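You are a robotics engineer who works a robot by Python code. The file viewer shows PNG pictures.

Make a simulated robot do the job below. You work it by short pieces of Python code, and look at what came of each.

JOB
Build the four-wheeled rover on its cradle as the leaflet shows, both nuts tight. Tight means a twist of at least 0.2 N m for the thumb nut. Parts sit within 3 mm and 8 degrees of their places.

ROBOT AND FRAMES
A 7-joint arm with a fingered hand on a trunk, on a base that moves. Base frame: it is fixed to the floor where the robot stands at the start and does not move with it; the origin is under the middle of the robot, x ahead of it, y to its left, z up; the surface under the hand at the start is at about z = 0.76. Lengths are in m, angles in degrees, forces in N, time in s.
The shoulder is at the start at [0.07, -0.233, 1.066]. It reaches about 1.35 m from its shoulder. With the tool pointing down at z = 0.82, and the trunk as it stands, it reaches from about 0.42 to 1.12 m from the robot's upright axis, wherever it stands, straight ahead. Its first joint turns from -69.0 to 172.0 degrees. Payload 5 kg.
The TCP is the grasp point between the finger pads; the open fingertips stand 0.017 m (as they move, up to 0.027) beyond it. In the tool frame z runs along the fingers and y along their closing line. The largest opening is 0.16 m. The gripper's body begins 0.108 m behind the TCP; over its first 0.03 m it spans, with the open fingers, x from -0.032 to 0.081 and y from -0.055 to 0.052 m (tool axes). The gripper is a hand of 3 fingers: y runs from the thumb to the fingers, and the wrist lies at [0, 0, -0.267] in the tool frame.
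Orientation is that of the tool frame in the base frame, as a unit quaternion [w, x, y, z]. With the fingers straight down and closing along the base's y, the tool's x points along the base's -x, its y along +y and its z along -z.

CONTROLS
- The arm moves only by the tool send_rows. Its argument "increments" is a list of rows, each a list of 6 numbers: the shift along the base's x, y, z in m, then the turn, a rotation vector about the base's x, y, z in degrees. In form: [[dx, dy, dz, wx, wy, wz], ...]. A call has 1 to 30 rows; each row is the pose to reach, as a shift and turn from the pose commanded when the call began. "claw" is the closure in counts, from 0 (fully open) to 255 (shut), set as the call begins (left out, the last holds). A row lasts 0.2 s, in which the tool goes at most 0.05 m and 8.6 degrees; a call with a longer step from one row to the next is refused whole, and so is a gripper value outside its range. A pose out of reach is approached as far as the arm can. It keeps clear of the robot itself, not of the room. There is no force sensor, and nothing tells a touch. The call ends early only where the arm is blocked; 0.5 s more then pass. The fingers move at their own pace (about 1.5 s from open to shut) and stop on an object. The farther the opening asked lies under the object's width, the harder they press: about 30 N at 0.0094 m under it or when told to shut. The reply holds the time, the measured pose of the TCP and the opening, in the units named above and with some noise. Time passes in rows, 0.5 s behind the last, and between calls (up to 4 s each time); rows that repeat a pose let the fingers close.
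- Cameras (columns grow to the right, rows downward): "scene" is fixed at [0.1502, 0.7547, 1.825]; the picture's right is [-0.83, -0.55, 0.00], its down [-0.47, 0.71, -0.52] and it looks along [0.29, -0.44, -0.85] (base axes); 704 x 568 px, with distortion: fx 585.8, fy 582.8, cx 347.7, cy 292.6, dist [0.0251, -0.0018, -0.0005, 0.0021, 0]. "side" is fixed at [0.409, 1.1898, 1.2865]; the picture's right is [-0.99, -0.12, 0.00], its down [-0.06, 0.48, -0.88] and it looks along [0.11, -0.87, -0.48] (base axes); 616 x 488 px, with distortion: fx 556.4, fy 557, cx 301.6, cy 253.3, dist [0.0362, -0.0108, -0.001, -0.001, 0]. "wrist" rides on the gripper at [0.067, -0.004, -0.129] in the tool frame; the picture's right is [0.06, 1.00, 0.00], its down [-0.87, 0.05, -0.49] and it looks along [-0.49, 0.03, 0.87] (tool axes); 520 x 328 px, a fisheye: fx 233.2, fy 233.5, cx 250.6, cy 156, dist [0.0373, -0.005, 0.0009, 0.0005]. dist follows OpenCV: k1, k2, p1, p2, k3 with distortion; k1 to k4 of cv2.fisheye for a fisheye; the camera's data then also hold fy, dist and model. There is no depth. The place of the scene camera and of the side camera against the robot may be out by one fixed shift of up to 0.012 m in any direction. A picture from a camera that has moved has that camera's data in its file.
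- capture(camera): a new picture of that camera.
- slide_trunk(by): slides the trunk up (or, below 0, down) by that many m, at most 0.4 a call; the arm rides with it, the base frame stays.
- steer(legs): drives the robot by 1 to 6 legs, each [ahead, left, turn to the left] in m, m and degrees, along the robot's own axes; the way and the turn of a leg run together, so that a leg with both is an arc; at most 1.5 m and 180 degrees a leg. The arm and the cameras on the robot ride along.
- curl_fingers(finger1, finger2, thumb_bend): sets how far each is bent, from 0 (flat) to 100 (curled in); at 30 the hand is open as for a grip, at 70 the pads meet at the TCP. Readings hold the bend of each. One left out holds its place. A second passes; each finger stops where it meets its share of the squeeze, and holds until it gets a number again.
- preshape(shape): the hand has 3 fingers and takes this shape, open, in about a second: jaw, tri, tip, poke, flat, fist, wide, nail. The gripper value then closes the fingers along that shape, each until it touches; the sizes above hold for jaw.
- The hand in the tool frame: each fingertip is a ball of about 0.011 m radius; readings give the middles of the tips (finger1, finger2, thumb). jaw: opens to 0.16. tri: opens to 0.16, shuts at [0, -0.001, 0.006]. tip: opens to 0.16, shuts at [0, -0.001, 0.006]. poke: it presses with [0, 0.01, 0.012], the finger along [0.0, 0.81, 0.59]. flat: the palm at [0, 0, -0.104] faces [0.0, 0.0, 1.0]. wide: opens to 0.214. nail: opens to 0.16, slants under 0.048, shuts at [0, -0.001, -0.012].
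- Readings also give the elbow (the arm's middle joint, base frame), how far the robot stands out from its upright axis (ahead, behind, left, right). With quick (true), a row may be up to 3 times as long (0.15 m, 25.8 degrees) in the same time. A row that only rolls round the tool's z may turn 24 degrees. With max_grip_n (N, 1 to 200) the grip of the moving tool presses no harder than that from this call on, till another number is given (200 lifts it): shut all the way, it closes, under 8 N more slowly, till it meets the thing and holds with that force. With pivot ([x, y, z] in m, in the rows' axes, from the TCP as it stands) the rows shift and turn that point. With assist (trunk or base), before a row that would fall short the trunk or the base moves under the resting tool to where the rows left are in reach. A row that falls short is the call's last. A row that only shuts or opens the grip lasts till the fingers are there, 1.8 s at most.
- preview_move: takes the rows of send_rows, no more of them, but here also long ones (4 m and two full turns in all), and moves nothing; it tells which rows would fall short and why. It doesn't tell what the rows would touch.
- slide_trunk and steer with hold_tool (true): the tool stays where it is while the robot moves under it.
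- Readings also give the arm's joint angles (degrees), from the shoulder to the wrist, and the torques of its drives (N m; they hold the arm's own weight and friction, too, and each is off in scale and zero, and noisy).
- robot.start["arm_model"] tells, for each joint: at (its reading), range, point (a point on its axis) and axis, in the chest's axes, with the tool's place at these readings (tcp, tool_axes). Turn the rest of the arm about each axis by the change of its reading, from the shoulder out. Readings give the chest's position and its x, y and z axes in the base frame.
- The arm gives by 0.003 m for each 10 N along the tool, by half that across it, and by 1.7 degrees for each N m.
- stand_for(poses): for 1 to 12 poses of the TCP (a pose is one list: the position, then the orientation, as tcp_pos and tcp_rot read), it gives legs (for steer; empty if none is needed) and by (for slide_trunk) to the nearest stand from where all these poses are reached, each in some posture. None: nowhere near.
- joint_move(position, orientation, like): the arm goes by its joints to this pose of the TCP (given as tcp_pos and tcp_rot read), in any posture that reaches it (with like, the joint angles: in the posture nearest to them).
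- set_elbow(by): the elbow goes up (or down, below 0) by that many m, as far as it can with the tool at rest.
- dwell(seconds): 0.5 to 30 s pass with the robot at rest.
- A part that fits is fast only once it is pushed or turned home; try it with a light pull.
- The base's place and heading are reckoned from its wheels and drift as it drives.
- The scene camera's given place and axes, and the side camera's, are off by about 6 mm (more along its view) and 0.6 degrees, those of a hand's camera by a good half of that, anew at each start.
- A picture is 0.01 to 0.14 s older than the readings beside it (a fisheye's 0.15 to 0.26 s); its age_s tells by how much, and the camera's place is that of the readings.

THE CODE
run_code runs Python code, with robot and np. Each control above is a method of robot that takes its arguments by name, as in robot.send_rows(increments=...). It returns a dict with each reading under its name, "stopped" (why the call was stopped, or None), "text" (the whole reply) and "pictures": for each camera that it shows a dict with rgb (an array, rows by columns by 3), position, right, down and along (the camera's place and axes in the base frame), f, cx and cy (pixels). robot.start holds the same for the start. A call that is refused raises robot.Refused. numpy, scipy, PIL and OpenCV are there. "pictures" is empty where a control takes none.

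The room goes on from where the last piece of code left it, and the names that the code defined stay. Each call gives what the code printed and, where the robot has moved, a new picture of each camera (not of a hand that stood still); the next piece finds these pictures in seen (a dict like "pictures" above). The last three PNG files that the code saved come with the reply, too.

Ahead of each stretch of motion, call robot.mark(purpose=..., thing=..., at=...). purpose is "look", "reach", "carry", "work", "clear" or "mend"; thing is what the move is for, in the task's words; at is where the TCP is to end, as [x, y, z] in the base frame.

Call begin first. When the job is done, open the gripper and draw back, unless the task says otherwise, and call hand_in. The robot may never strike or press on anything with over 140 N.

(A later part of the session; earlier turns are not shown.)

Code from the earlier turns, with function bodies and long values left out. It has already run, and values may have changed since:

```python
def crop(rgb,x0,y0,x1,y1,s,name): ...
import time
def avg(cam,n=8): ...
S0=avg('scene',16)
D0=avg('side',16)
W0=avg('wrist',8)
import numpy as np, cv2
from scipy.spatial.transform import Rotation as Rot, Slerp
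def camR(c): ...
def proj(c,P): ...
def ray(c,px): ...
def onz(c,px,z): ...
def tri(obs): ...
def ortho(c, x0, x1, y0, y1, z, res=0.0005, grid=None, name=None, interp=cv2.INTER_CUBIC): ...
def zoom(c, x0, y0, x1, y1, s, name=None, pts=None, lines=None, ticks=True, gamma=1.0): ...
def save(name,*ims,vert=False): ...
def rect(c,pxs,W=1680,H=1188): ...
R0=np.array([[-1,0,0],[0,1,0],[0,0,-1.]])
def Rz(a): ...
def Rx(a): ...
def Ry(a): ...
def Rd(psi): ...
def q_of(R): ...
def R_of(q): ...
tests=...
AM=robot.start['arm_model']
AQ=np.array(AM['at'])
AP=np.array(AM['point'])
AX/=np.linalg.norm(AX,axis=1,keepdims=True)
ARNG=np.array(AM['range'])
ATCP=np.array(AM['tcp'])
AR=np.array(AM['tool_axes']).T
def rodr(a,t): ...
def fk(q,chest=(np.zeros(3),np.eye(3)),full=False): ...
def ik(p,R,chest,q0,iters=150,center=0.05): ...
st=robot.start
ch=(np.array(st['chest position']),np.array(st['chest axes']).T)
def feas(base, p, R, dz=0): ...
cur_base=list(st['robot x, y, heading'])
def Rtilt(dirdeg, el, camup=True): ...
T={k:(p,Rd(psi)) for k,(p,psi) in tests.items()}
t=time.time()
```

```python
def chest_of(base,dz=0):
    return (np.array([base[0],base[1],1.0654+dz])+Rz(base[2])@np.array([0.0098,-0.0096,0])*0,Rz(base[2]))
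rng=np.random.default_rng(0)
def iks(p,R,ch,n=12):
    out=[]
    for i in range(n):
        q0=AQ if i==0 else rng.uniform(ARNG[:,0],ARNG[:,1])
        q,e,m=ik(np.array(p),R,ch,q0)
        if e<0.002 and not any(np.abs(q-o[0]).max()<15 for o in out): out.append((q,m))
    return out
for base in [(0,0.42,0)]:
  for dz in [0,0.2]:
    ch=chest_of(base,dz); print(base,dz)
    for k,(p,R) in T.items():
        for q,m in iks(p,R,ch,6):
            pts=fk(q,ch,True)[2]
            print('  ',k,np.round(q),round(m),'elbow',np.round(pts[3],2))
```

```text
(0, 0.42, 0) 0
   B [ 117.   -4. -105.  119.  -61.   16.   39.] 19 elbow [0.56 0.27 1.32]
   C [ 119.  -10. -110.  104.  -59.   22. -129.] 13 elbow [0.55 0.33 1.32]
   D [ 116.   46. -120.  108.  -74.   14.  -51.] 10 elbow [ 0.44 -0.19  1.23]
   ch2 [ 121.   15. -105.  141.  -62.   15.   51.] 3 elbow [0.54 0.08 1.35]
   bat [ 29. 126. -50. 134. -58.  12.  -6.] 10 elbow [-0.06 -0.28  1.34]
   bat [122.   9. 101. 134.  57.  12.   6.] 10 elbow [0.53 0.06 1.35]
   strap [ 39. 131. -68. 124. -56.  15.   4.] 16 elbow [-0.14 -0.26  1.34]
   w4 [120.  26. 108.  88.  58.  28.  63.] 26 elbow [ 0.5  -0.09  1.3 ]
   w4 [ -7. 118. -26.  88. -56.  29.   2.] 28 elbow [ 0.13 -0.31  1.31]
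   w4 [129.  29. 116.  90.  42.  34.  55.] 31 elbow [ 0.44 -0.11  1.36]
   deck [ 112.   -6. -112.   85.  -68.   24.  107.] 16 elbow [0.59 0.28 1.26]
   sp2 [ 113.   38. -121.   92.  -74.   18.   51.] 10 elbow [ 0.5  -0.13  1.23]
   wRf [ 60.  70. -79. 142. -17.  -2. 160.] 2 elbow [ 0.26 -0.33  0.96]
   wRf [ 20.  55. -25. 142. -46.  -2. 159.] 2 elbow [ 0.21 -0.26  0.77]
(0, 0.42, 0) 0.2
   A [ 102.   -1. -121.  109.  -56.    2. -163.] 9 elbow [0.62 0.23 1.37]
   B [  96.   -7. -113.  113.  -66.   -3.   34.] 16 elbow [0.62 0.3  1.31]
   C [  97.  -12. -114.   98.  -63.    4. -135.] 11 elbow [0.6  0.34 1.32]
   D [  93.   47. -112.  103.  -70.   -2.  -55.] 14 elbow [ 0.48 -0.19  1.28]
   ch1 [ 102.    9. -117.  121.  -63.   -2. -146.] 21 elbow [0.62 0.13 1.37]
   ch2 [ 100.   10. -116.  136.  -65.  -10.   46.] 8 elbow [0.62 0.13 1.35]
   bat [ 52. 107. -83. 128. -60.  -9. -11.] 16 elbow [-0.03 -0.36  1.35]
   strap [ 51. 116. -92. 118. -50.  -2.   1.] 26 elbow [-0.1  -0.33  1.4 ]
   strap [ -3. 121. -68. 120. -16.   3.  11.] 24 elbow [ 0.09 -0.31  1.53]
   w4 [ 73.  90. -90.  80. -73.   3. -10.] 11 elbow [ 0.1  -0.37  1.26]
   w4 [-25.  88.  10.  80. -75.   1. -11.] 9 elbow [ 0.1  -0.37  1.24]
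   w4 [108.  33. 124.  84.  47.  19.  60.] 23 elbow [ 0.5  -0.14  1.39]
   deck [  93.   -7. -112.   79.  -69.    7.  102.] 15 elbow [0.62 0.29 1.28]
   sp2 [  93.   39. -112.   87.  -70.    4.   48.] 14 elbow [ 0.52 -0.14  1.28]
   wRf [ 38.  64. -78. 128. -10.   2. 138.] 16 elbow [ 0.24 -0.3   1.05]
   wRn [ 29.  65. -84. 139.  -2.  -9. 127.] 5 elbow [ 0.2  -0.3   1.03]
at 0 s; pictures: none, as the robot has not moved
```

```python
def best(p,R,ch,seeds):
    b=(-99,None)
    for q0 in seeds:
        q,e,m=ik(np.array(p),R,ch,q0,iters=60)
        m=np.minimum(q-ARNG[:,0],ARNG[:,1]-q)[:6].min()
        if e<0.003 and m>b[0]: b=(m,q)
    return b
seeds=[[110,10,-110,110,-60,10,0],[50,60,-70,110,-10,0,0],[100,20,-60,90,-30,80,0],[120,0,-40,90,0,90,0],[120,10,30,90,0,-90,0]]
t=time.time()
for k in ['wLf','wLn','wRn']:
    p,R=T[k]; res=[]
    for bx in [-0.15,0.05]:
      for by in [0.45,0.7,0.95]:
        for h in [-20,0,25]:
          for dz in [0,0.25]:
            m,q=best(p,R,chest_of((bx,by,h),dz),seeds)
            if m>0: res.append((round(m),bx,by,h,dz,np.round(q)))
    res.sort(key=lambda r:-r[0]); print(k,time.time()-t)
    for r in res[:40]: print('  ',r)
```

```text
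wLf 9.73611569404602
   (0, -0.15, 0.95, 25, 0, array([ 54., -23.,  57., 114.,  68.,  27.,  40.]))
wLn 18.21777892112732
   (4, 0.05, 0.7, 25, 0, array([ 115.,    8., -135.,  140.,  -79.,   51.,   53.]))
   (3, 0.05, 0.45, 25, 0, array([ 123.,  -20., -138.,  114.,  -77.,   72.,   34.]))
   (3, 0.05, 0.7, 25, 0.25, array([  88.,    5., -144.,  120.,  -81.,   32.,   51.]))
   (2, 0.05, 0.45, 25, 0.25, array([  93.,  -20., -145.,   96.,  -82.,   56.,   37.]))
   (1, 0.05, 0.7, 0, 0, array([ 124.,  -22., -133.,  128.,  -79.,   53.,   33.]))
   (1, 0.05, 0.95, -20, 0, array([ 124.,  -19., -143.,  133.,  -83.,   29.,   21.]))
wRn 26.277715921401978
   (50, -0.15, 0.95, 0, 0.25, array([ 25.,  87., -68.,  94., -11.,  59., 129.]))
   (43, 0.05, 0.95, -20, 0.25, array([ 35.,  79., -69., 101., -41.,  54., 108.]))
   (38, -0.15, 0.7, -20, 0.25, array([ 36.,  55., -61., 106., -42.,  28., 124.]))
   (38, 0.05, 0.95, 0, 0.25, array([ 23.,  99., -89., 106.,  10.,  59., 126.]))
   (36, -0.15, 0.95, 0, 0, array([ 53., 102., -75., 108., -21.,  61., 141.]))
   (30, -0.15, 0.45, -20, 0.25, array([ 32.,  38., -64., 114., -38.,   4., 129.]))
   (30, -0.15, 0.7, 0, 0.25, array([ 23.,  79., -65., 114., -11.,  31., 132.]))
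   (30, -0.15, 0.95, -20, 0.25, array([ 48.,  61., -69.,  83., -54.,  52., 107.]))
   (27, -0.15, 0.7, 25, 0.25, array([  7.,  98., -87., 117.,  40.,  32., 141.]))
   (27, -0.15, 0.95, -20, 0, array([ 58.,  70., -59.,  99., -57.,  53., 126.]))
   (27, 0.05, 0.95, -20, 0, array([ 50.,  93., -65., 117., -40.,  59., 128.]))
   (23, 0.05, 0.95, 0, 0, array([ 49., 120., -87., 121., -13.,  65., 132.]))
   (22, -0.15, 0.7, -20, 0, array([ 48.,  61., -52., 122., -44.,  29., 148.]))
   (21, -0.15, 0.45, 0, 0.25, array([ 23.,  59., -62., 123., -18.,   3., 132.]))
   (21, 0.05, 0.7, -20, 0.25, array([ 28.,  73., -70., 123., -26.,  27., 120.]))
   (18, 0.05, 0.7, 25, 0.25, array([ -9.,  96., -97., 126.,  52.,  33., 122.]))
   (17, -0.15, 0.95, 25, 0, array([  56.,  130., -105.,  109.,   11.,   68.,  150.]))
   (17, 0.05, 0.7, 0, 0.25, array([ 15.,  91., -80., 127.,   5.,  29., 121.]))
   (15, -0.15, 0.45, 25, 0.25, array([  9.,  83., -71., 129.,  20.,   5., 133.]))
   (15, -0.15, 0.95, 25, 0.25, array([  22.,   97., -115.,   89.,   69.,   52.,  167.]))
   (14, -0.15, 0.7, 0, 0, array([ 43.,  94., -64., 130., -14.,  32., 152.]))
   (13, -0.15, 0.45, -20, 0, array([ 49.,  39., -58., 131., -45.,   1., 158.]))
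   (12, 0.05, 0.45, -20, 0.25, array([ 24.,  52., -74., 132., -25.,  -3., 123.]))
   (10, -0.15, 0.7, 25, 0, array([ 30., 125., -91., 134.,  26.,  38., 151.]))
   (10, 0.05, 0.95, 25, 0, array([  39.,  137., -122.,  117.,   34.,   72.,  142.]))
   (7, 0.05, 0.45, 0, 0.25, array([ 13.,  67., -76., 137.,  -1.,  -3., 118.]))
   (4, -0.15, 0.45, 0, 0, array([ 44.,  66., -59., 140., -26.,  -2., 160.]))
   (4, 0.05, 0.45, 25, 0.25, array([ -5.,  79., -83., 140.,  35.,   2., 109.]))
   (3, 0.05, 0.7, -20, 0, array([ 46.,  86., -64., 141., -26.,  31., 146.]))
at 0 s; pictures: none, as the robot has not moved
```

```python
seeds2=[[110,10,-110,110,-60,10,0],[100,20,-130,110,-60,50,40],[54,-10,57,114,60,27,40],[120,0,-40,90,0,90,0],[90,40,90,110,50,0,0],[60,60,-130,110,-60,0,0]]
t=time.time()
res=[]
for bx in [-0.1,0.1,0.25]:
  for by in [0.7,0.9,1.1,1.3]:
    for h in [-60,-30,0,30,60]:
      for dz in [0,0.3]:
        o=[best(*T[k],chest_of((bx,by,h),dz),seeds2) for k in ['wLf','wLn']]
        m=min(o[0][0],o[1][0])
        if m>0: res.append((round(m),bx,by,h,dz,np.round(o[0][1]),np.round(o[1][1])))
res.sort(key=lambda r:-r[0]); print(time.time()-t)
for r in res[:40]: print('  ',r)
```

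```text
72.60566282272339
   (32, 0.1, 1.3, 60, 0.3, array([   1.,   88., -114.,  102.,  -50.,  -23.,    6.]), array([  -5.,   81., -113.,  111.,  -52.,  -32.,   21.]))
   (30, 0.25, 1.3, 60, 0.3, array([ -13.,   80., -109.,  109.,  -47.,  -33.,   18.]), array([ -16.,   69., -110.,  114.,  -52.,  -42.,   34.]))
   (26, -0.1, 1.3, 60, 0.3, array([ 12.,  22., 112.,  85.,  57., -10.,  69.]), array([  8.,  10., 112., 100.,  58., -19.,  69.]))
   (24, -0.1, 1.3, 30, 0.3, array([ 54.,   8., 109.,  91.,  25.,  13.,  46.]), array([ 51.,   1., 113., 106.,  21.,   2.,  48.]))
   (23, -0.1, 1.3, 60, 0, array([ 48.,  45., 110., 107.,  39.,  -4.,  23.]), array([   5.,  124., -107.,  121.,  -58.,  -21.,  -12.]))
   (22, -0.1, 1.1, 60, 0.3, array([ 29.,  10., 107., 101.,  58.,  -0.,  63.]), array([ 42.,   7., 125., 116.,  35.,  -2.,  57.]))
   (19, -0.1, 1.3, 30, 0, array([ 70.,   9.,  91., 110.,  32.,   6.,  21.]), array([ 45.,   7.,  78., 125.,  59., -11.,  24.]))
   (19, 0.1, 1.3, 30, 0.3, array([ 47.,   3., 116., 109.,  20.,  -5.,  49.]), array([ 41.,  -4., 123., 119.,  16., -15.,  57.]))
   (14, -0.1, 0.9, 60, 0.3, array([ 56.,   2., 118., 109.,  37.,  19.,  58.]), array([ 56.,  -9., 123., 122.,  36.,  12.,  62.]))
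   (14, 0.25, 1.3, 30, 0.3, array([ 38.,  -1., 123., 118.,  15., -18.,  57.]), array([ 29.,  -9., 130., 124.,  10., -26.,  71.]))
   (13, 0.1, 1.1, 60, 0.3, array([ 36.,   4., 129., 119.,  35., -10.,  60.]), array([ 30., -10., 132., 127.,  37., -18.,  71.]))
   (11, 0.1, 1.3, 60, 0, array([ 22.,  36., 122., 123.,  54., -29.,  23.]), array([ 11.,  29., 131., 133.,  60., -43.,  19.]))
   (10, 0.25, 1.1, 60, 0.3, array([ 25., -10., 132., 125.,  38., -22.,  73.]), array([  12.,   60., -123.,  128.,  -74.,  -33.,   64.]))
   (10, 0.25, 1.3, 0, 0.3, array([  1., -11.,  42., 114.,  68., -19.,  70.]), array([-15., -13.,  39., 123.,  69., -25.,  76.]))
   (9, 0.1, 1.3, 0, 0.3, array([ 16., -12.,  44., 101.,  67.,  -9.,  67.]), array([  1., -14.,  40., 115.,  70., -16.,  69.]))
   (9, 0.25, 1.3, -30, 0.3, array([  5., -14.,  10., 104.,  70., -12.,  68.]), array([ -8., -12.,  10., 117.,  69., -17.,  69.]))
   (7, -0.1, 1.1, 30, 0, array([ 51.,  -7.,  66., 120.,  63.,  10.,  31.]), array([ 43., -13.,  63., 137.,  66.,   5.,  24.]))
   (7, -0.1, 1.3, 0, 0, array([ 53., -15.,  51.,  99.,  63.,   9.,  38.]), array([ 42., -16.,  44., 118.,  68.,  -0.,  30.]))
   (7, 0.25, 1.3, 60, 0, array([ 90.,  75., 113., 131.,  -4., -41.,   3.]), array([ -31.,   92., -121.,  137.,  -14.,  -59.,    4.]))
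   (6, -0.1, 1.1, 30, 0.3, array([33., -9., 72., 98., 66.,  7., 67.]), array([ 61., -17., 118., 116.,  19.,  12.,  52.]))
   (6, -0.1, 1.1, 60, 0, array([ 46.,  24.,  95., 122.,  57.,  -0.,  26.]), array([-12., 124., -75., 138., -72., -11.,  11.]))
   (6, -0.1, 1.3, 0, 0.3, array([ 41., -14.,  61.,  79.,  55.,  13.,  65.]), array([ 25., -17.,  49.,  97.,  63.,   0.,  66.]))
   (6, 0.25, 0.7, 60, 0.3, array([  63.,   45., -132.,  131.,  -78.,   12.,   70.]), array([  56.,   31., -127.,  132.,  -72.,   13.,   86.]))
   (5, 0.1, 1.3, -30, 0.3, array([ 18., -18.,   9.,  86.,  73.,  -5.,  72.]), array([  5., -16.,   7., 104.,  73., -10.,  68.]))
   (5, 0.1, 1.3, 0, 0, array([ 40., -13.,  48., 123.,  67.,  -8.,  26.]), array([ 33., -15.,  49., 139.,  69., -16.,  19.]))
   (5, 0.25, 1.3, -60, 0.3, array([ 10., -18., -22.,  87.,  74., -12.,  73.]), array([ -2., -13., -19., 104.,  69., -15.,  69.]))
   (4, 0.25, 0.7, 30, 0.3, array([  78.,   11., -143.,  123.,  -79.,   24.,   62.]), array([  70.,    2., -138.,  125.,  -75.,   25.,   77.]))
   (3, -0.1, 0.7, 60, 0.3, array([ 67., -10., 118., 108.,  40.,  35.,  66.]), array([ 70., -20., 126., 119.,  37.,  31.,  71.]))
   (2, 0.1, 0.7, 0, 0, array([ 124.,  -20., -142.,  122.,  -82.,   49.,   21.]), array([ 122.,  -21., -128.,  133.,  -77.,   55.,   43.]))
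   (2, 0.1, 0.9, 60, 0.3, array([ 52., -11., 126., 126.,  36.,   4.,  65.]), array([  49.,   61., -131.,  132.,  -82.,   -6.,   61.]))
   (2, 0.1, 1.3, 30, 0, array([ 41.,  11.,  83., 129.,  58., -19.,  21.]), array([-34., 127., -57., 142., -72., -32.,  13.]))
   (2, 0.25, 0.9, 60, 0.3, array([  43.,   62., -130.,  132.,  -82.,  -11.,   62.]), array([  38.,   44., -130.,  136.,  -75.,  -11.,   82.]))
   (2, 0.25, 1.3, -30, 0, array([ 25., -21.,  12., 126.,  79., -12.,  26.]), array([ 19., -21.,  15., 141.,  78., -19.,  17.]))
   (1, 0.1, 0.7, 60, 0.3, array([ 69., -22., 132., 125.,  34.,  24.,  73.]), array([  67.,   44., -133.,  129.,  -78.,   16.,   67.]))
   (1, 0.1, 1.1, 30, 0.3, array([ 57., -16., 121., 120.,  17.,   4.,  53.]), array([ 55., -22., 132., 129.,  10.,  -4.,  62.]))
   (1, 0.25, 0.7, 0, 0, array([ 120.,  -18., -128.,  137.,  -76.,   52.,   48.]), array([ 109.,  -21., -113.,  143.,  -70.,   57.,   76.]))
   (0, -0.1, 1.3, -30, 0.3, array([ 41., -23.,  23.,  51.,  73.,  11.,  83.]), array([ 23., -21.,   8.,  78.,  76.,  -1.,  75.]))
   (0, 0.25, 1.1, -30, 0.3, array([ -7., -23.,  -6., 112.,  79.,  -0.,  69.]), array([-22., -20.,  -9., 124.,  77.,  -2.,  71.]))
at 0 s; pictures: none, as the robot has not moved
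```

```python
T2={k:T[k] for k in ['A','B','C','D','ch1','ch2','bat','strap','w4','deck','sp2']}
T2['ch3']=([0.42,0.50,0.90],Rd(0)); T2['ch4']=([0.40,0.42,0.81],Rd(75))
t=time.time(); res=[]
for bx in [-0.15,-0.08,0.0]:
  for by in [0.35,0.45,0.55]:
    for h in [-10,5,20]:
      for dz in [0.1,0.25,0.4]:
        ch=chest_of((bx,by,h),dz); o={}
        for k,(p,R) in T2.items():
            q,e,m=ik(np.array(p),R,ch,[90,30,-110,110,-60,0,-140 if k in('A','C','ch1') else 30],iters=50)
            o[k]=(np.minimum(q-ARNG[:,0],ARNG[:,1]-q)[:6].min() if e<0.003 else -1,q[6])
        res.append((sorted(round(v[0]) for v in o.values())[:4],bx,by,h,dz,{k:round(v[0]) for k,v in o.items()},round(o['A'][1]),round(o['ch1'][1])))
res.sort(key=lambda r:-(2*r[0][0]+sum(r[0]))); print(time.time()-t)
for r in res[:15]: print(r)
```

```text
54.81125783920288
([15, 16, 16, 16], 0.0, 0.45, 5, 0.4, {'A': 19, 'B': 17, 'C': 18, 'D': 26, 'ch1': 23, 'ch2': 16, 'bat': 32, 'strap': 24, 'w4': 39, 'deck': 16, 'sp2': 22, 'ch3': 15, 'ch4': 16}, -172, -157)
([14, 15, 16, 17], -0.08, 0.35, 20, 0.4, {'A': 20, 'B': 19, 'C': 24, 'D': 27, 'ch1': 24, 'ch2': 17, 'bat': 27, 'strap': 14, 'w4': 31, 'deck': 16, 'sp2': 24, 'ch3': 15, 'ch4': 17}, -171, -156)
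([13, 15, 15, 15], -0.15, 0.35, 20, 0.25, {'A': 20, 'B': 18, 'C': 22, 'D': 17, 'ch1': 20, 'ch2': 16, 'bat': 21, 'strap': 22, 'w4': 22, 'deck': 13, 'sp2': 15, 'ch3': 15, 'ch4': 15}, -171, -156)
([11, 15, 16, 18], -0.15, 0.35, 20, 0.4, {'A': 11, 'B': 19, 'C': 25, 'D': 27, 'ch1': 26, 'ch2': 18, 'bat': 31, 'strap': 21, 'w4': 36, 'deck': 16, 'sp2': 23, 'ch3': 15, 'ch4': 18}, -172, -163)
([12, 13, 14, 15], -0.08, 0.45, 5, 0.25, {'A': 22, 'B': 17, 'C': 20, 'D': 18, 'ch1': 21, 'ch2': 15, 'bat': 22, 'strap': 27, 'w4': 18, 'deck': 13, 'sp2': 15, 'ch3': 14, 'ch4': 12}, -172, -157)
([11, 13, 14, 15], -0.08, 0.35, 20, 0.25, {'A': 25, 'B': 17, 'C': 20, 'D': 16, 'ch1': 19, 'ch2': 14, 'bat': 16, 'strap': 17, 'w4': 24, 'deck': 13, 'sp2': 15, 'ch3': 15, 'ch4': 11}, -166, -148)
([10, 11, 15, 17], -0.08, 0.35, 5, 0.25, {'A': 21, 'B': 17, 'C': 10, 'D': 18, 'ch1': 22, 'ch2': 17, 'bat': 18, 'strap': 24, 'w4': 17, 'deck': 11, 'sp2': 15, 'ch3': 17, 'ch4': 17}, -169, -153)
([9, 13, 15, 15], 0.0, 0.35, 5, 0.4, {'A': 19, 'B': 15, 'C': 9, 'D': 25, 'ch1': 22, 'ch2': 16, 'bat': 24, 'strap': 28, 'w4': 39, 'deck': 13, 'sp2': 21, 'ch3': 15, 'ch4': 16}, -169, -153)
([9, 11, 12, 13], 0.0, 0.35, 5, 0.25, {'A': 21, 'B': 14, 'C': 9, 'D': 17, 'ch1': 20, 'ch2': 14, 'bat': 12, 'strap': 21, 'w4': 19, 'deck': 13, 'sp2': 15, 'ch3': 15, 'ch4': 11}, -162, -144)
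([8, 8, 14, 16], -0.08, 0.35, 5, 0.4, {'A': 14, 'B': 16, 'C': 8, 'D': 25, 'ch1': 25, 'ch2': 17, 'bat': 29, 'strap': 34, 'w4': 34, 'deck': 8, 'sp2': 21, 'ch3': 16, 'ch4': 17}, -172, -160)
([4, 15, 16, 16], 0.0, 0.35, 20, 0.4, {'A': 23, 'B': 17, 'C': 22, 'D': 27, 'ch1': 21, 'ch2': 16, 'bat': 23, 'strap': 4, 'w4': 23, 'deck': 16, 'sp2': 24, 'ch3': 15, 'ch4': 16}, -165, -148)
([6, 9, 15, 15], -0.15, 0.35, 5, 0.25, {'A': 15, 'B': 17, 'C': 9, 'D': 18, 'ch1': 24, 'ch2': 17, 'bat': 18, 'strap': 25, 'w4': 16, 'deck': 6, 'sp2': 15, 'ch3': 16, 'ch4': 17}, -172, -160)
([6, 9, 11, 14], 0.0, 0.45, 20, 0.4, {'A': 23, 'B': 18, 'C': 22, 'D': 29, 'ch1': 21, 'ch2': 14, 'bat': 16, 'strap': 6, 'w4': 16, 'deck': 17, 'sp2': 26, 'ch3': 9, 'ch4': 11}, -169, -153)
([7, 8, 8, 11], -0.15, 0.35, 20, 0.1, {'A': 23, 'B': 17, 'C': 20, 'D': 8, 'ch1': 17, 'ch2': 15, 'bat': 14, 'strap': 14, 'w4': 7, 'deck': 11, 'sp2': 8, 'ch3': 14, 'ch4': 11}, -169, -152)
([-1, 15, 17, 18], -0.08, 0.55, 5, 0.4, {'A': -1, 'B': 19, 'C': 25, 'D': 27, 'ch1': 24, 'ch2': 18, 'bat': 36, 'strap': 29, 'w4': 25, 'deck': 17, 'sp2': 23, 'ch3': 15, 'ch4': 18}, -172, -171)
at 0 s; pictures: none, as the robot has not moved
```

```python
LOG=[]
def rec(r):
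    global RD
    RD={k:v for k,v in r.items() if k!='pictures'}; LOG.append(RD); return r
def show(r=None):
    r=r or RD
    R=R_of(r['tcp_rot']); 
    print('t',r['clock'],'stop',r['stopped'],'p',np.round(r['tcp_pos'],4),'psi %.2f'%np.degrees(np.arctan2(-R[0,1],R[1,1])),'z',np.round(R[:,2],4),'gap',r['finger_gap'],'q',r['joint angles'],'\n  tau',r['joint torques'],'tips',r['fingertips'],'base',r['robot x, y, heading'],'chest',r['chest position'])
robot.mark(purpose='reach',thing='first motor',at=[0.66,0.42,1.045])
rec(robot.slide_trunk(by=0.35,hold_tool=True)); show()
W1=avg('wrist',4)
rec(robot.steer(legs=[[-0.03,0.42,0],[0,0,8]])); show(); print(RD['text'])
```

```text
t 5.7 stop None p [ 0.6854 -0.1078  1.0433] psi -0.00 z [ 0.     0.002 -1.   ] gap 0.1599 q [109.6, 29.5, -117.7, 114.1, -67.2, 8.3, 82.1] 
  tau [50.49, -0.82, 15.52, -3.16, -0.31, -0.13, -0.23] tips [[0.015, 0.0896, 0.0066], [-0.0146, 0.0902, 0.0068], [0.0008, -0.0917, 0.0052]] base [-0.0052, 0.0064, 0.0] chest [0.0065, -0.0048, 1.4113]
t 9.3 stop None p [0.6659 0.4229 1.0443] psi 7.80 z [-0.0041  0.0017 -1.    ] gap 0.16 q [109.6, 29.5, -117.6, 114.1, -67.2, 8.3, 82.2] 
  tau [50.88, -0.13, 15.77, -3.34, -0.25, -0.21, -0.29] tips [[0.015, 0.0903, 0.0058], [-0.0148, 0.0903, 0.0056], [0.0008, -0.0917, 0.0052]] base [-0.0282, 0.4374, 7.7] chest [-0.0212, 0.4311, 1.4116]
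clock: 9.3
tcp_pos: [0.6659, 0.4229, 1.0443]
tcp_rot: [-0.002, -0.068, 0.998, 0.001]
finger_gap: 0.16
shape: jaw
bend: [30.0, 30.0, 30.0]
fingertips: [[0.015, 0.0903, 0.0058], [-0.0148, 0.0903, 0.0056], [0.0008, -0.0917, 0.0052]]
joint angles: [109.6, 29.5, -117.6, 114.1, -67.2, 8.3, 82.2]
joint torques: [50.88, -0.13, 15.77, -3.34, -0.25, -0.21, -0.29]
elbow: [0.5823, 0.034, 1.5645]
trunk travel left (down, up): [-0.803, 0.137]
robot x, y, heading: [-0.0282, 0.4374, 7.7]
stands out: [0.735, 0.28, 0.28, 0.577]
chest position: [-0.0212, 0.4311, 1.4116]
chest axes: [[0.9904, 0.1381, -0.0051], [-0.1381, 0.9904, 0.0028], [0.0054, -0.0021, 1.0]]
at 9 s; pictures: scene, wrist, side
```

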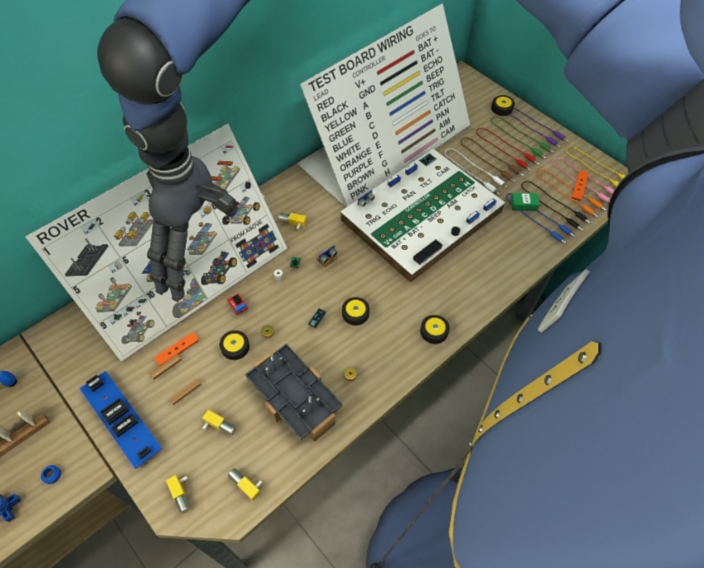

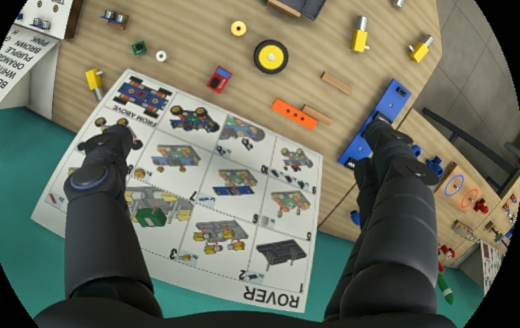

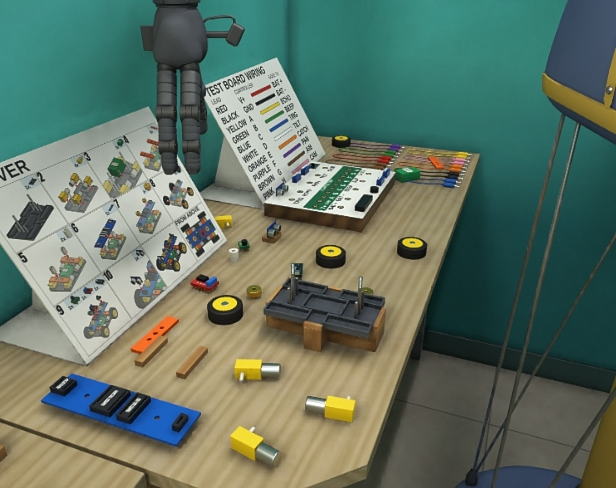

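```python
W2=avg('wrist',12); S2=avg('scene',6); D2=avg('side',6)
for W,r in [(W0,robot.start),(W1,LOG[0]),(W2,LOG[1])]:
    R=R_of(r['tcp_rot']); print(R.T@(W['position']-np.array(r['tcp_pos'])), (camR(W)@R).ravel())
im=zoom(W2,100,55,330,235,6.5,ticks=False); save('a.png',im[::-1,::-1])
im=zoom(W2,90,0,460,180,4,ticks=True); save('b.png',im)
ortho(W2,0.4,1.0,0,1.0,0.755,0.00066,0.05,'c.png')
```

```text
[ 0.0684 -0.0044 -0.1286] [ 0.0624  0.9981  0.0006 -0.8695  0.0547 -0.4909 -0.49    0.0301  0.8712]
[ 0.0671 -0.0043 -0.13  ] [ 0.0616  0.9981  0.0016 -0.8701  0.0545 -0.4899 -0.489   0.0288  0.8718]
[ 0.0679 -0.0048 -0.1289] [ 0.0649  0.9979  0.0009 -0.8683  0.0569 -0.4927 -0.4917  0.0312  0.8702]
at 9 s; pictures: a.png, b.png, c.png
```

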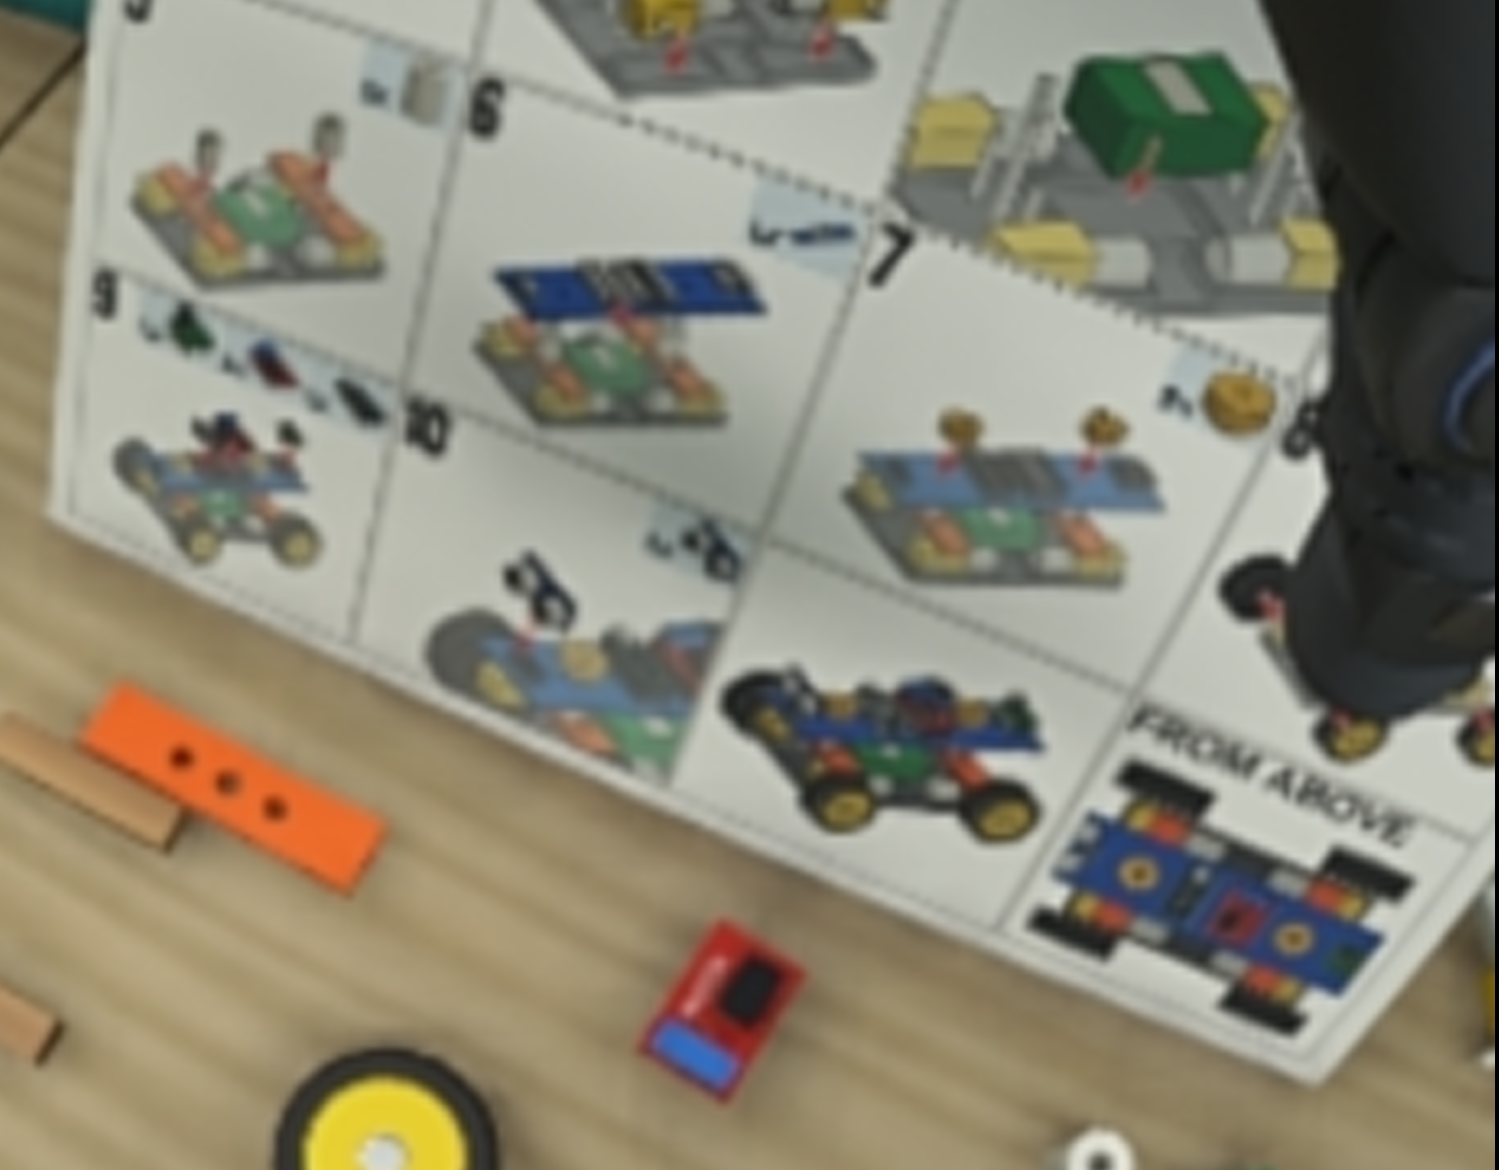

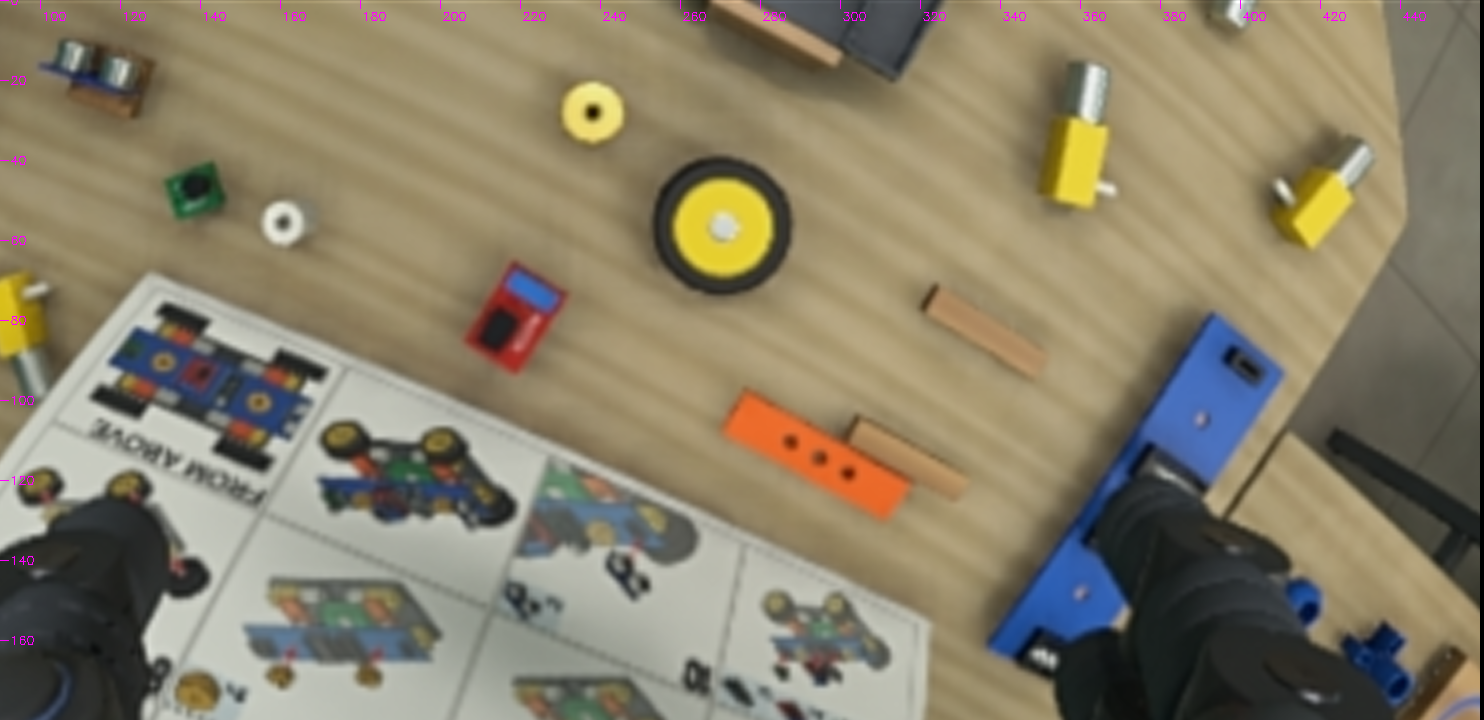

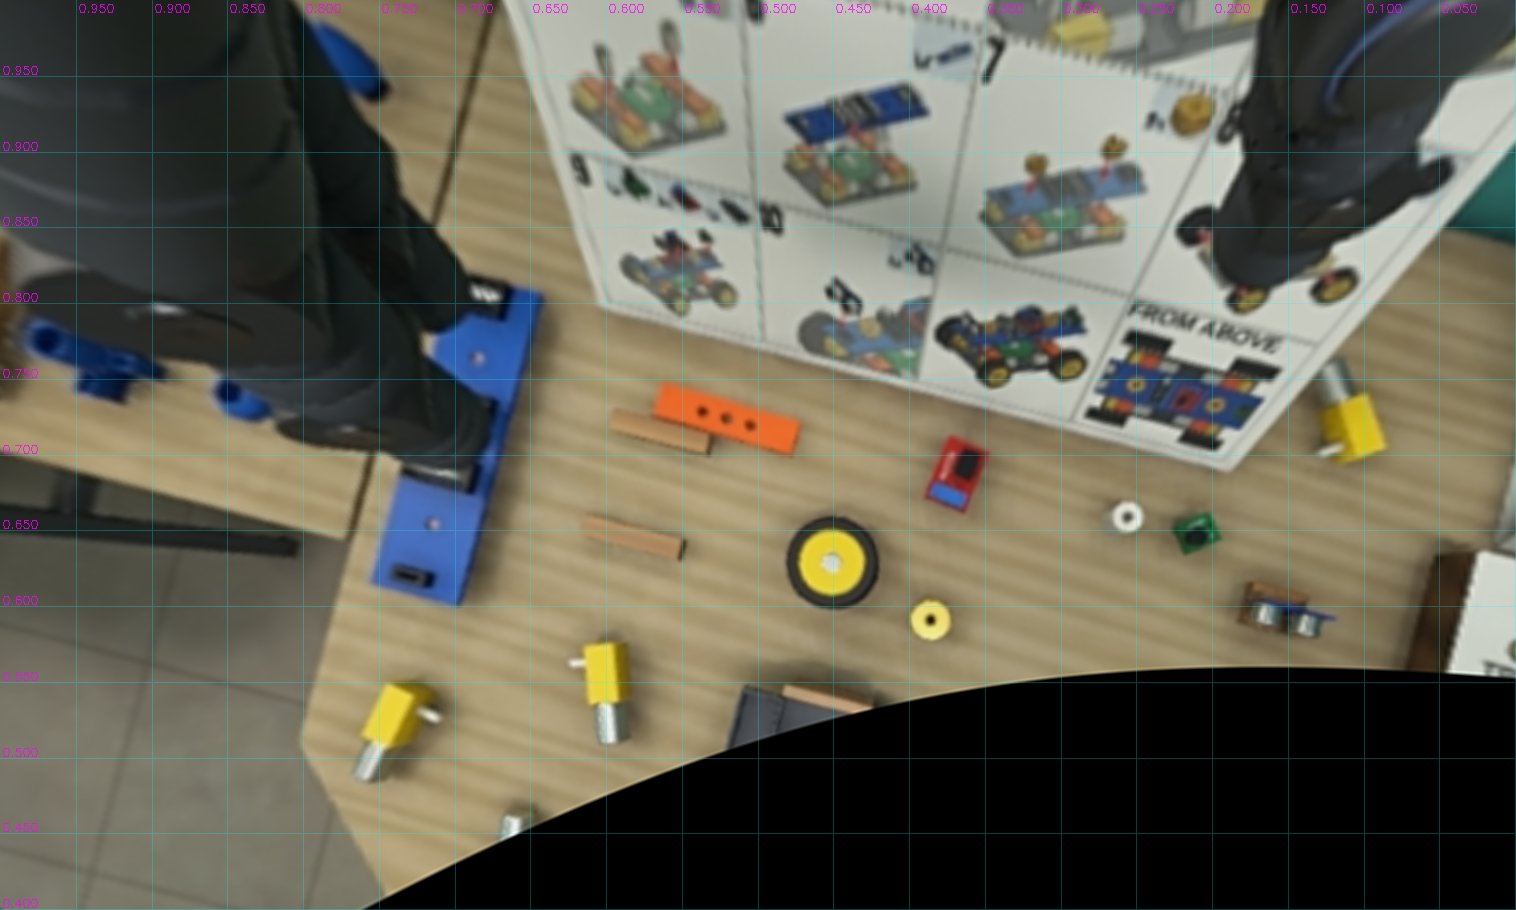

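```python
lib2=r'''
HE_t=np.array([0.0675,-0.0044,-0.1292])
HE_R=None
def tool_of(c):
    # tool pose from the hand camera's reported pose
    R=camR(c).T@HE_R; return np.asarray(c['position'])-R@HE_t,R
def psi_of(R): return float(np.degrees(np.arctan2(-R[0,1],R[1,1])))
def plan(wps,v=0.035,w=8.0,blend=0.04,vend=None,start=None):
    # wps: list of (p,R); returns poses, one a row
    p0,R0_=start or CMD
    P=[np.array(p0,float)]; Q=[Rot.from_matrix(R0_)]
    for p,R in wps:
        P.append(np.array(p,float)); Q.append(Q[-1] if R is None else Rot.from_matrix(R))
    n=len(P); N=200; pts=[]; us=[]
    # corner rounding by quadratic Bezier in position and in the waypoint parameter
    L=[np.linalg.norm(P[i+1]-P[i]) for i in range(n-1)]
    def lin(u):
        i=min(int(u),n-2); return P[i]+(P[i+1]-P[i])*(u-i)
    U=np.linspace(0,n-1,N*(n-1)+1); X=np.array([lin(u) for u in U])
    bl=blend if hasattr(blend,'__len__') else [blend]*(n-2)
    for i in range(1,n-1):
        if L[i-1]<1e-6 or L[i]<1e-6: continue
        a=min(bl[i-1]/L[i-1],0.5); b=min(bl[i-1]/L[i],0.5)
        if a<=0: continue
        m=(U>i-a)&(U<i+b); t=np.where(U[m]<i,0.5*(U[m]-(i-a))/a,0.5+0.5*(U[m]-i)/b)[:,None]
        X[m]=(1-t)**2*lin(i-a)+2*t*(1-t)*P[i]+t**2*lin(i+b)
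    RR=Slerp(np.arange(n),Rot.concatenate(Q))(U)
    ds=np.linalg.norm(np.diff(X,axis=0),axis=1); da=np.degrees((RR[1:]*RR[:-1].inv()).magnitude())
    vs=v if hasattr(v,'__len__') else [v]*(n-1)
    vv=np.array([vs[min(int(u),n-2)] for u in U[:-1]])
    dt=np.maximum(np.maximum(ds/vv,da/w),1e-9)
    # limit the acceleration (m per row squared)
    acc=0.018; sp=ds/dt; d_eff=np.maximum(ds,da/w*0.03); sp=np.maximum(d_eff/dt,1e-6); f=sp.copy(); f[0]=min(f[0],0.004); f[-1]=min(f[-1],0.002)
    for i in range(1,len(f)): f[i]=min(f[i],np.sqrt(f[i-1]**2+2*acc*d_eff[i]))
    for i in range(len(f)-2,-1,-1): f[i]=min(f[i],np.sqrt(f[i+1]**2+2*acc*d_eff[i]))
    tt=np.r_[0,np.cumsum(np.maximum(d_eff/f,1e-9))]; k=max(1,int(np.ceil(tt[-1]-1e-6)))
    ui=np.interp(np.arange(1,k+1)/k*tt[-1],tt,U)
    Xi=np.stack([np.interp(ui,U,X[:,j]) for j in range(3)],1); Ri=Slerp(np.arange(n),Rot.concatenate(Q))(np.clip(ui,0,n-1)).as_matrix()
    return list(zip(Xi,Ri))
def rows_of(poses,start=None):
    p0,R0_=start or CMD
    return [[float(x) for x in np.r_[p-p0,np.degrees(Rot.from_matrix(R@R0_.T).as_rotvec())]] for p,R in poses]
def send(poses,**kw):
    global CMD
    while poses:
        n=len(poses); k=n if n<=30 else min(30,(n+1)//2 if n<=60 else 30)
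        part,poses=poses[:k],poses[k:]
        r=rec(robot.send_rows(increments=rows_of(part),**kw)); CMD=(part[-1][0].copy(),part[-1][1].copy()); kw.pop('claw',None)
        RD['cmd']=CMD
        if 'wrist' in r['pictures']: RD['cam']={k:v for k,v in r['pictures']['wrist'].items() if k!='rgb'}
        if r['stopped'] or 'short' in r['text'].lower():
            print('!!',r['text']); return False
    return True
def prev(wps,**kw):
    po=plan(wps,**kw); idx=sorted(set(np.linspace(0,len(po)-1,min(len(po),30)).round().astype(int)))
    return robot.preview_move(increments=rows_of([po[i] for i in idx]))['text']
def go(wps,v=0.035,w=8.0,blend=0.04,**kw):
    return send(plan(wps,v=v,w=w,blend=blend),**kw)
def grip(claw,n=1,**kw): return send([CMD]*n,claw=int(claw),**kw)
def claw_for(gap): return int(np.clip(round(255*(1-gap/0.16)),0,255))
VIEWS={}
def look(name,n=6,cams=('wrist',)):
    out=[]
    for cam in cams:
        c=avg(cam,n); c['rd']=RD; c['cam']=cam; c['name']=name+cam[:2]; c.pop('rgbf'); VIEWS[c['name']]=c; out.append(c)
        if cam=='wrist':
            p,R=tool_of(c); print(name,'tool',np.round(p,4),'psi %.2f'%psi_of(R),'z',np.round(R[:,2],4),'meas-cmd mm',np.round((p-CMD[0])*1e3,2),'deg',np.round(np.degrees(Rot.from_matrix(R@CMD[1].T).as_rotvec()),2),'gap',RD['finger_gap'])
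    return out[0] if len(out)==1 else out
'''
open('lib2.py','w').write(lib2); exec(lib2)
Ms=[camR(W)@R_of(r['tcp_rot']) for W,r in [(W0,robot.start),(W1,LOG[0]),(W2,LOG[1])]]
HE_R=Rot.from_matrix(np.array(Ms)).mean().as_matrix(); print(HE_R)
CMD=tool_of(W2); print(CMD)
pairs={'c_fr':((285.8,343.6),(288.3,277.5)),'c_nr':((341.8,404.3),(384.5,296.5)),'c_fl':((245,374.3),(263.2,308)),'c_nl':((300.5,438.5),(367.5,333)),
'pin_fl':((266.3,368.2),(288.2,287.8)),'pin_fr':((280.5,357.8),(296.2,277.6)),'pin_nl':((303.4,410.2),(355.9,302)),'pin_nr':((317.6,398.6),(362.3,291.2)),'stud_n':((309.4,396.5),(360.2,276.3)),'cr_bot':((314.5,440.8),(374.5,351.3)),
'A1':((207.7,409.2),(235.8,358.5)),'A2':((201.7,417.3),(234,367.7)),'A3':((223.5,418.2),(261.5,359)),'B1':((259,490),(355,399.7)),'B2':((244.3,476),(327,395)),'B3':((236.6,484),(324.3,405.3)),'C1':((175.2,474.4),(239.3,425.5)),'C2':((165.3,480),(229.8,434.8)),'C3':((183.7,493),(263.2,437.8)),
'deck1':((104.8,370),(71,372.5)),'deck2':((78.8,387.8),(40.3,400)),'deck3':((162.2,448),(200.7,412)),'deck4':((134.8,468.6),(176.3,444.5))}
for k,(a,b) in pairs.items(): print(k,*tri([(S0,a),(D0,b)]))
print(prev([([0.47,0.50,0.92],Rd(75))]))
```

```text
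[[ 0.063   0.998   0.001 ]
 [-0.8693  0.0554 -0.4912]
 [-0.4902  0.03    0.8711]]
(array([0.6657, 0.4226, 1.0441]), array([[-0.9905, -0.1376, -0.0024],
       [-0.1376,  0.9905,  0.0023],
       [ 0.0021,  0.0026, -1.    ]]))
c_fr [0.5303 0.396  0.8027] [array([1.17, 1.13]), array([-1.7 , -0.81])]
c_nr [0.3702 0.44   0.8055] [array([1.  , 1.19]), array([-1.64, -0.74])]
c_fl [0.5557 0.4904 0.8027] [array([1.15, 1.08]), array([-1.75, -0.83])]
c_nl [0.3958 0.5326 0.8013] [array([1.28, 1.55]), array([-2.25, -1.05])]
pin_fl [0.5206 0.4653 0.8265] [array([1.32, 1.3 ]), array([-2.  , -0.95])]
pin_fr [0.5119 0.4337 0.8265] [array([1.19, 1.17]), array([-1.76, -0.84])]
pin_nl [0.4151 0.494  0.8277] [array([1.35, 1.55]), array([-2.24, -1.04])]
pin_nr [0.4066 0.4621 0.8272] [array([1.42, 1.62]), array([-2.3 , -1.06])]
stud_n [0.4113 0.4773 0.8626] [array([1.53, 1.72]), array([-2.46, -1.13])]
cr_bot [0.3832 0.5113 0.7525] [array([1.31, 1.64]), array([-2.34, -1.11])]
A1 [0.5811 0.5767 0.7722] [array([1.28, 1.2 ]), array([-2.08, -0.98])]
A2 [0.58   0.5948 0.7709] [array([1.46, 1.38]), array([-2.41, -1.14])]
A3 [0.5444 0.5741 0.7729] [array([1.38, 1.37]), array([-2.28, -1.09])]
B1 [0.4088 0.6406 0.7735] [array([1.3 , 1.71]), array([-2.6 , -1.29])]
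B2 [0.4455 0.6358 0.7729] [array([1.29, 1.58]), array([-2.46, -1.22])]
B3 [0.4478 0.654  0.7723] [array([1.43, 1.76]), array([-2.77, -1.38])]
C1 [0.5488 0.7005 0.7719] [array([1.52, 1.56]), array([-2.81, -1.37])]
C2 [0.5566 0.7173 0.7727] [array([1.47, 1.48]), array([-2.74, -1.32])]
C3 [0.5156 0.7161 0.7714] [array([1.26, 1.39]), array([-2.44, -1.21])]
deck1 [0.8051 0.6244 0.7648] [array([1.36, 0.86]), array([-2.12, -0.84])]
deck2 [0.8204 0.6782 0.7627] [array([1.44, 0.85]), array([-2.32, -0.86])]
deck3 [0.6042 0.6775 0.765 ] [array([1.31, 1.19]), array([-2.28, -1.06])]
deck4 [0.619  0.7319 0.7644] [array([1.52, 1.34]), array([-2.75, -1.26])]
every row is in reach
fingertips at the last pose, as now bent (base frame): [[0.377, 0.508, 0.916], [0.385, 0.537, 0.916], [0.557, 0.476, 0.917]]
at 9 s; pictures: scene, wrist, side
```

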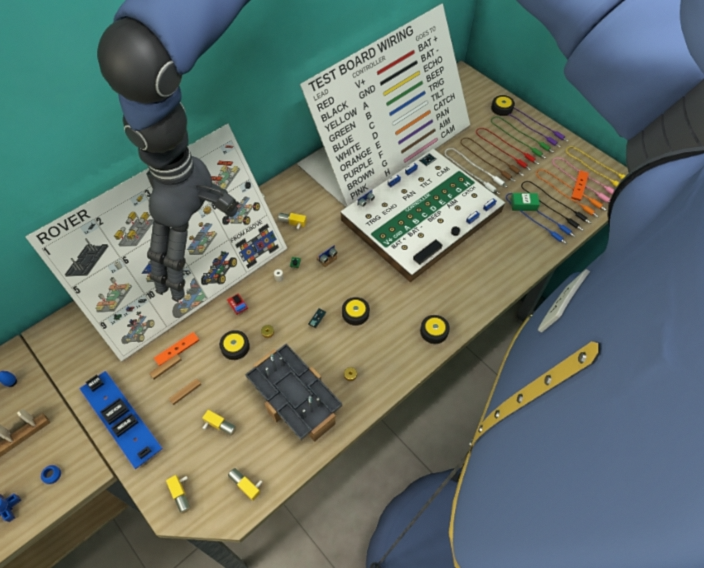

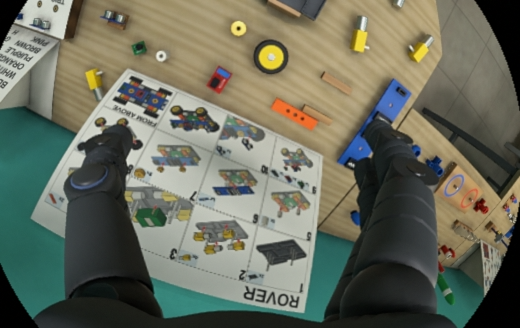

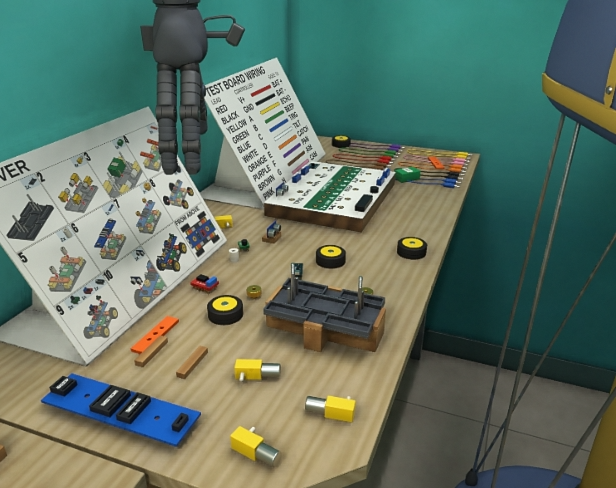

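```python
for n,c in [('0sc',S0),('0si',D0),('2wr',W2),('2sc',S2),('2si',D2),('0wr',W0)]:
    c['name']=n; c['cam']={'sc':'scene','si':'side','wr':'wrist'}[n[-2:]]; VIEWS[n]=c
robot.mark(purpose='reach',thing='first motor',at=[0.445,0.655,0.80])
go([([0.475,0.475,0.915],Rd(70))]); show()
W3,S3,D3=look('3',8,('wrist','scene','side'))
zoom(W3,130,60,380,240,6,'a.png',gamma=0.7)
```

```text
t 12.3 stop None p [0.4736 0.4751 0.9161] psi 69.89 z [-0.0011  0.0016 -1.    ] gap 0.16 q [100.6, 18.1, -122.7, 128.7, -60.5, -9.6, 43.1] 
  tau [46.89, 2.15, 12.39, 1.52, -0.21, 0.01, -0.35] tips [[0.015, 0.0903, 0.0058], [-0.0148, 0.0903, 0.0056], [0.0008, -0.0917, 0.0052]] base [-0.0282, 0.4374, 7.7] chest [-0.023, 0.4301, 1.41]
3 tool [0.4745 0.4774 0.9156] psi 69.78 z [-0.0043  0.002  -1.    ] meas-cmd mm [-0.46  2.42  0.65] deg [ 0.11  0.25 -0.22] gap 0.16
at 12 s; pictures: scene, wrist, side, a.png
```

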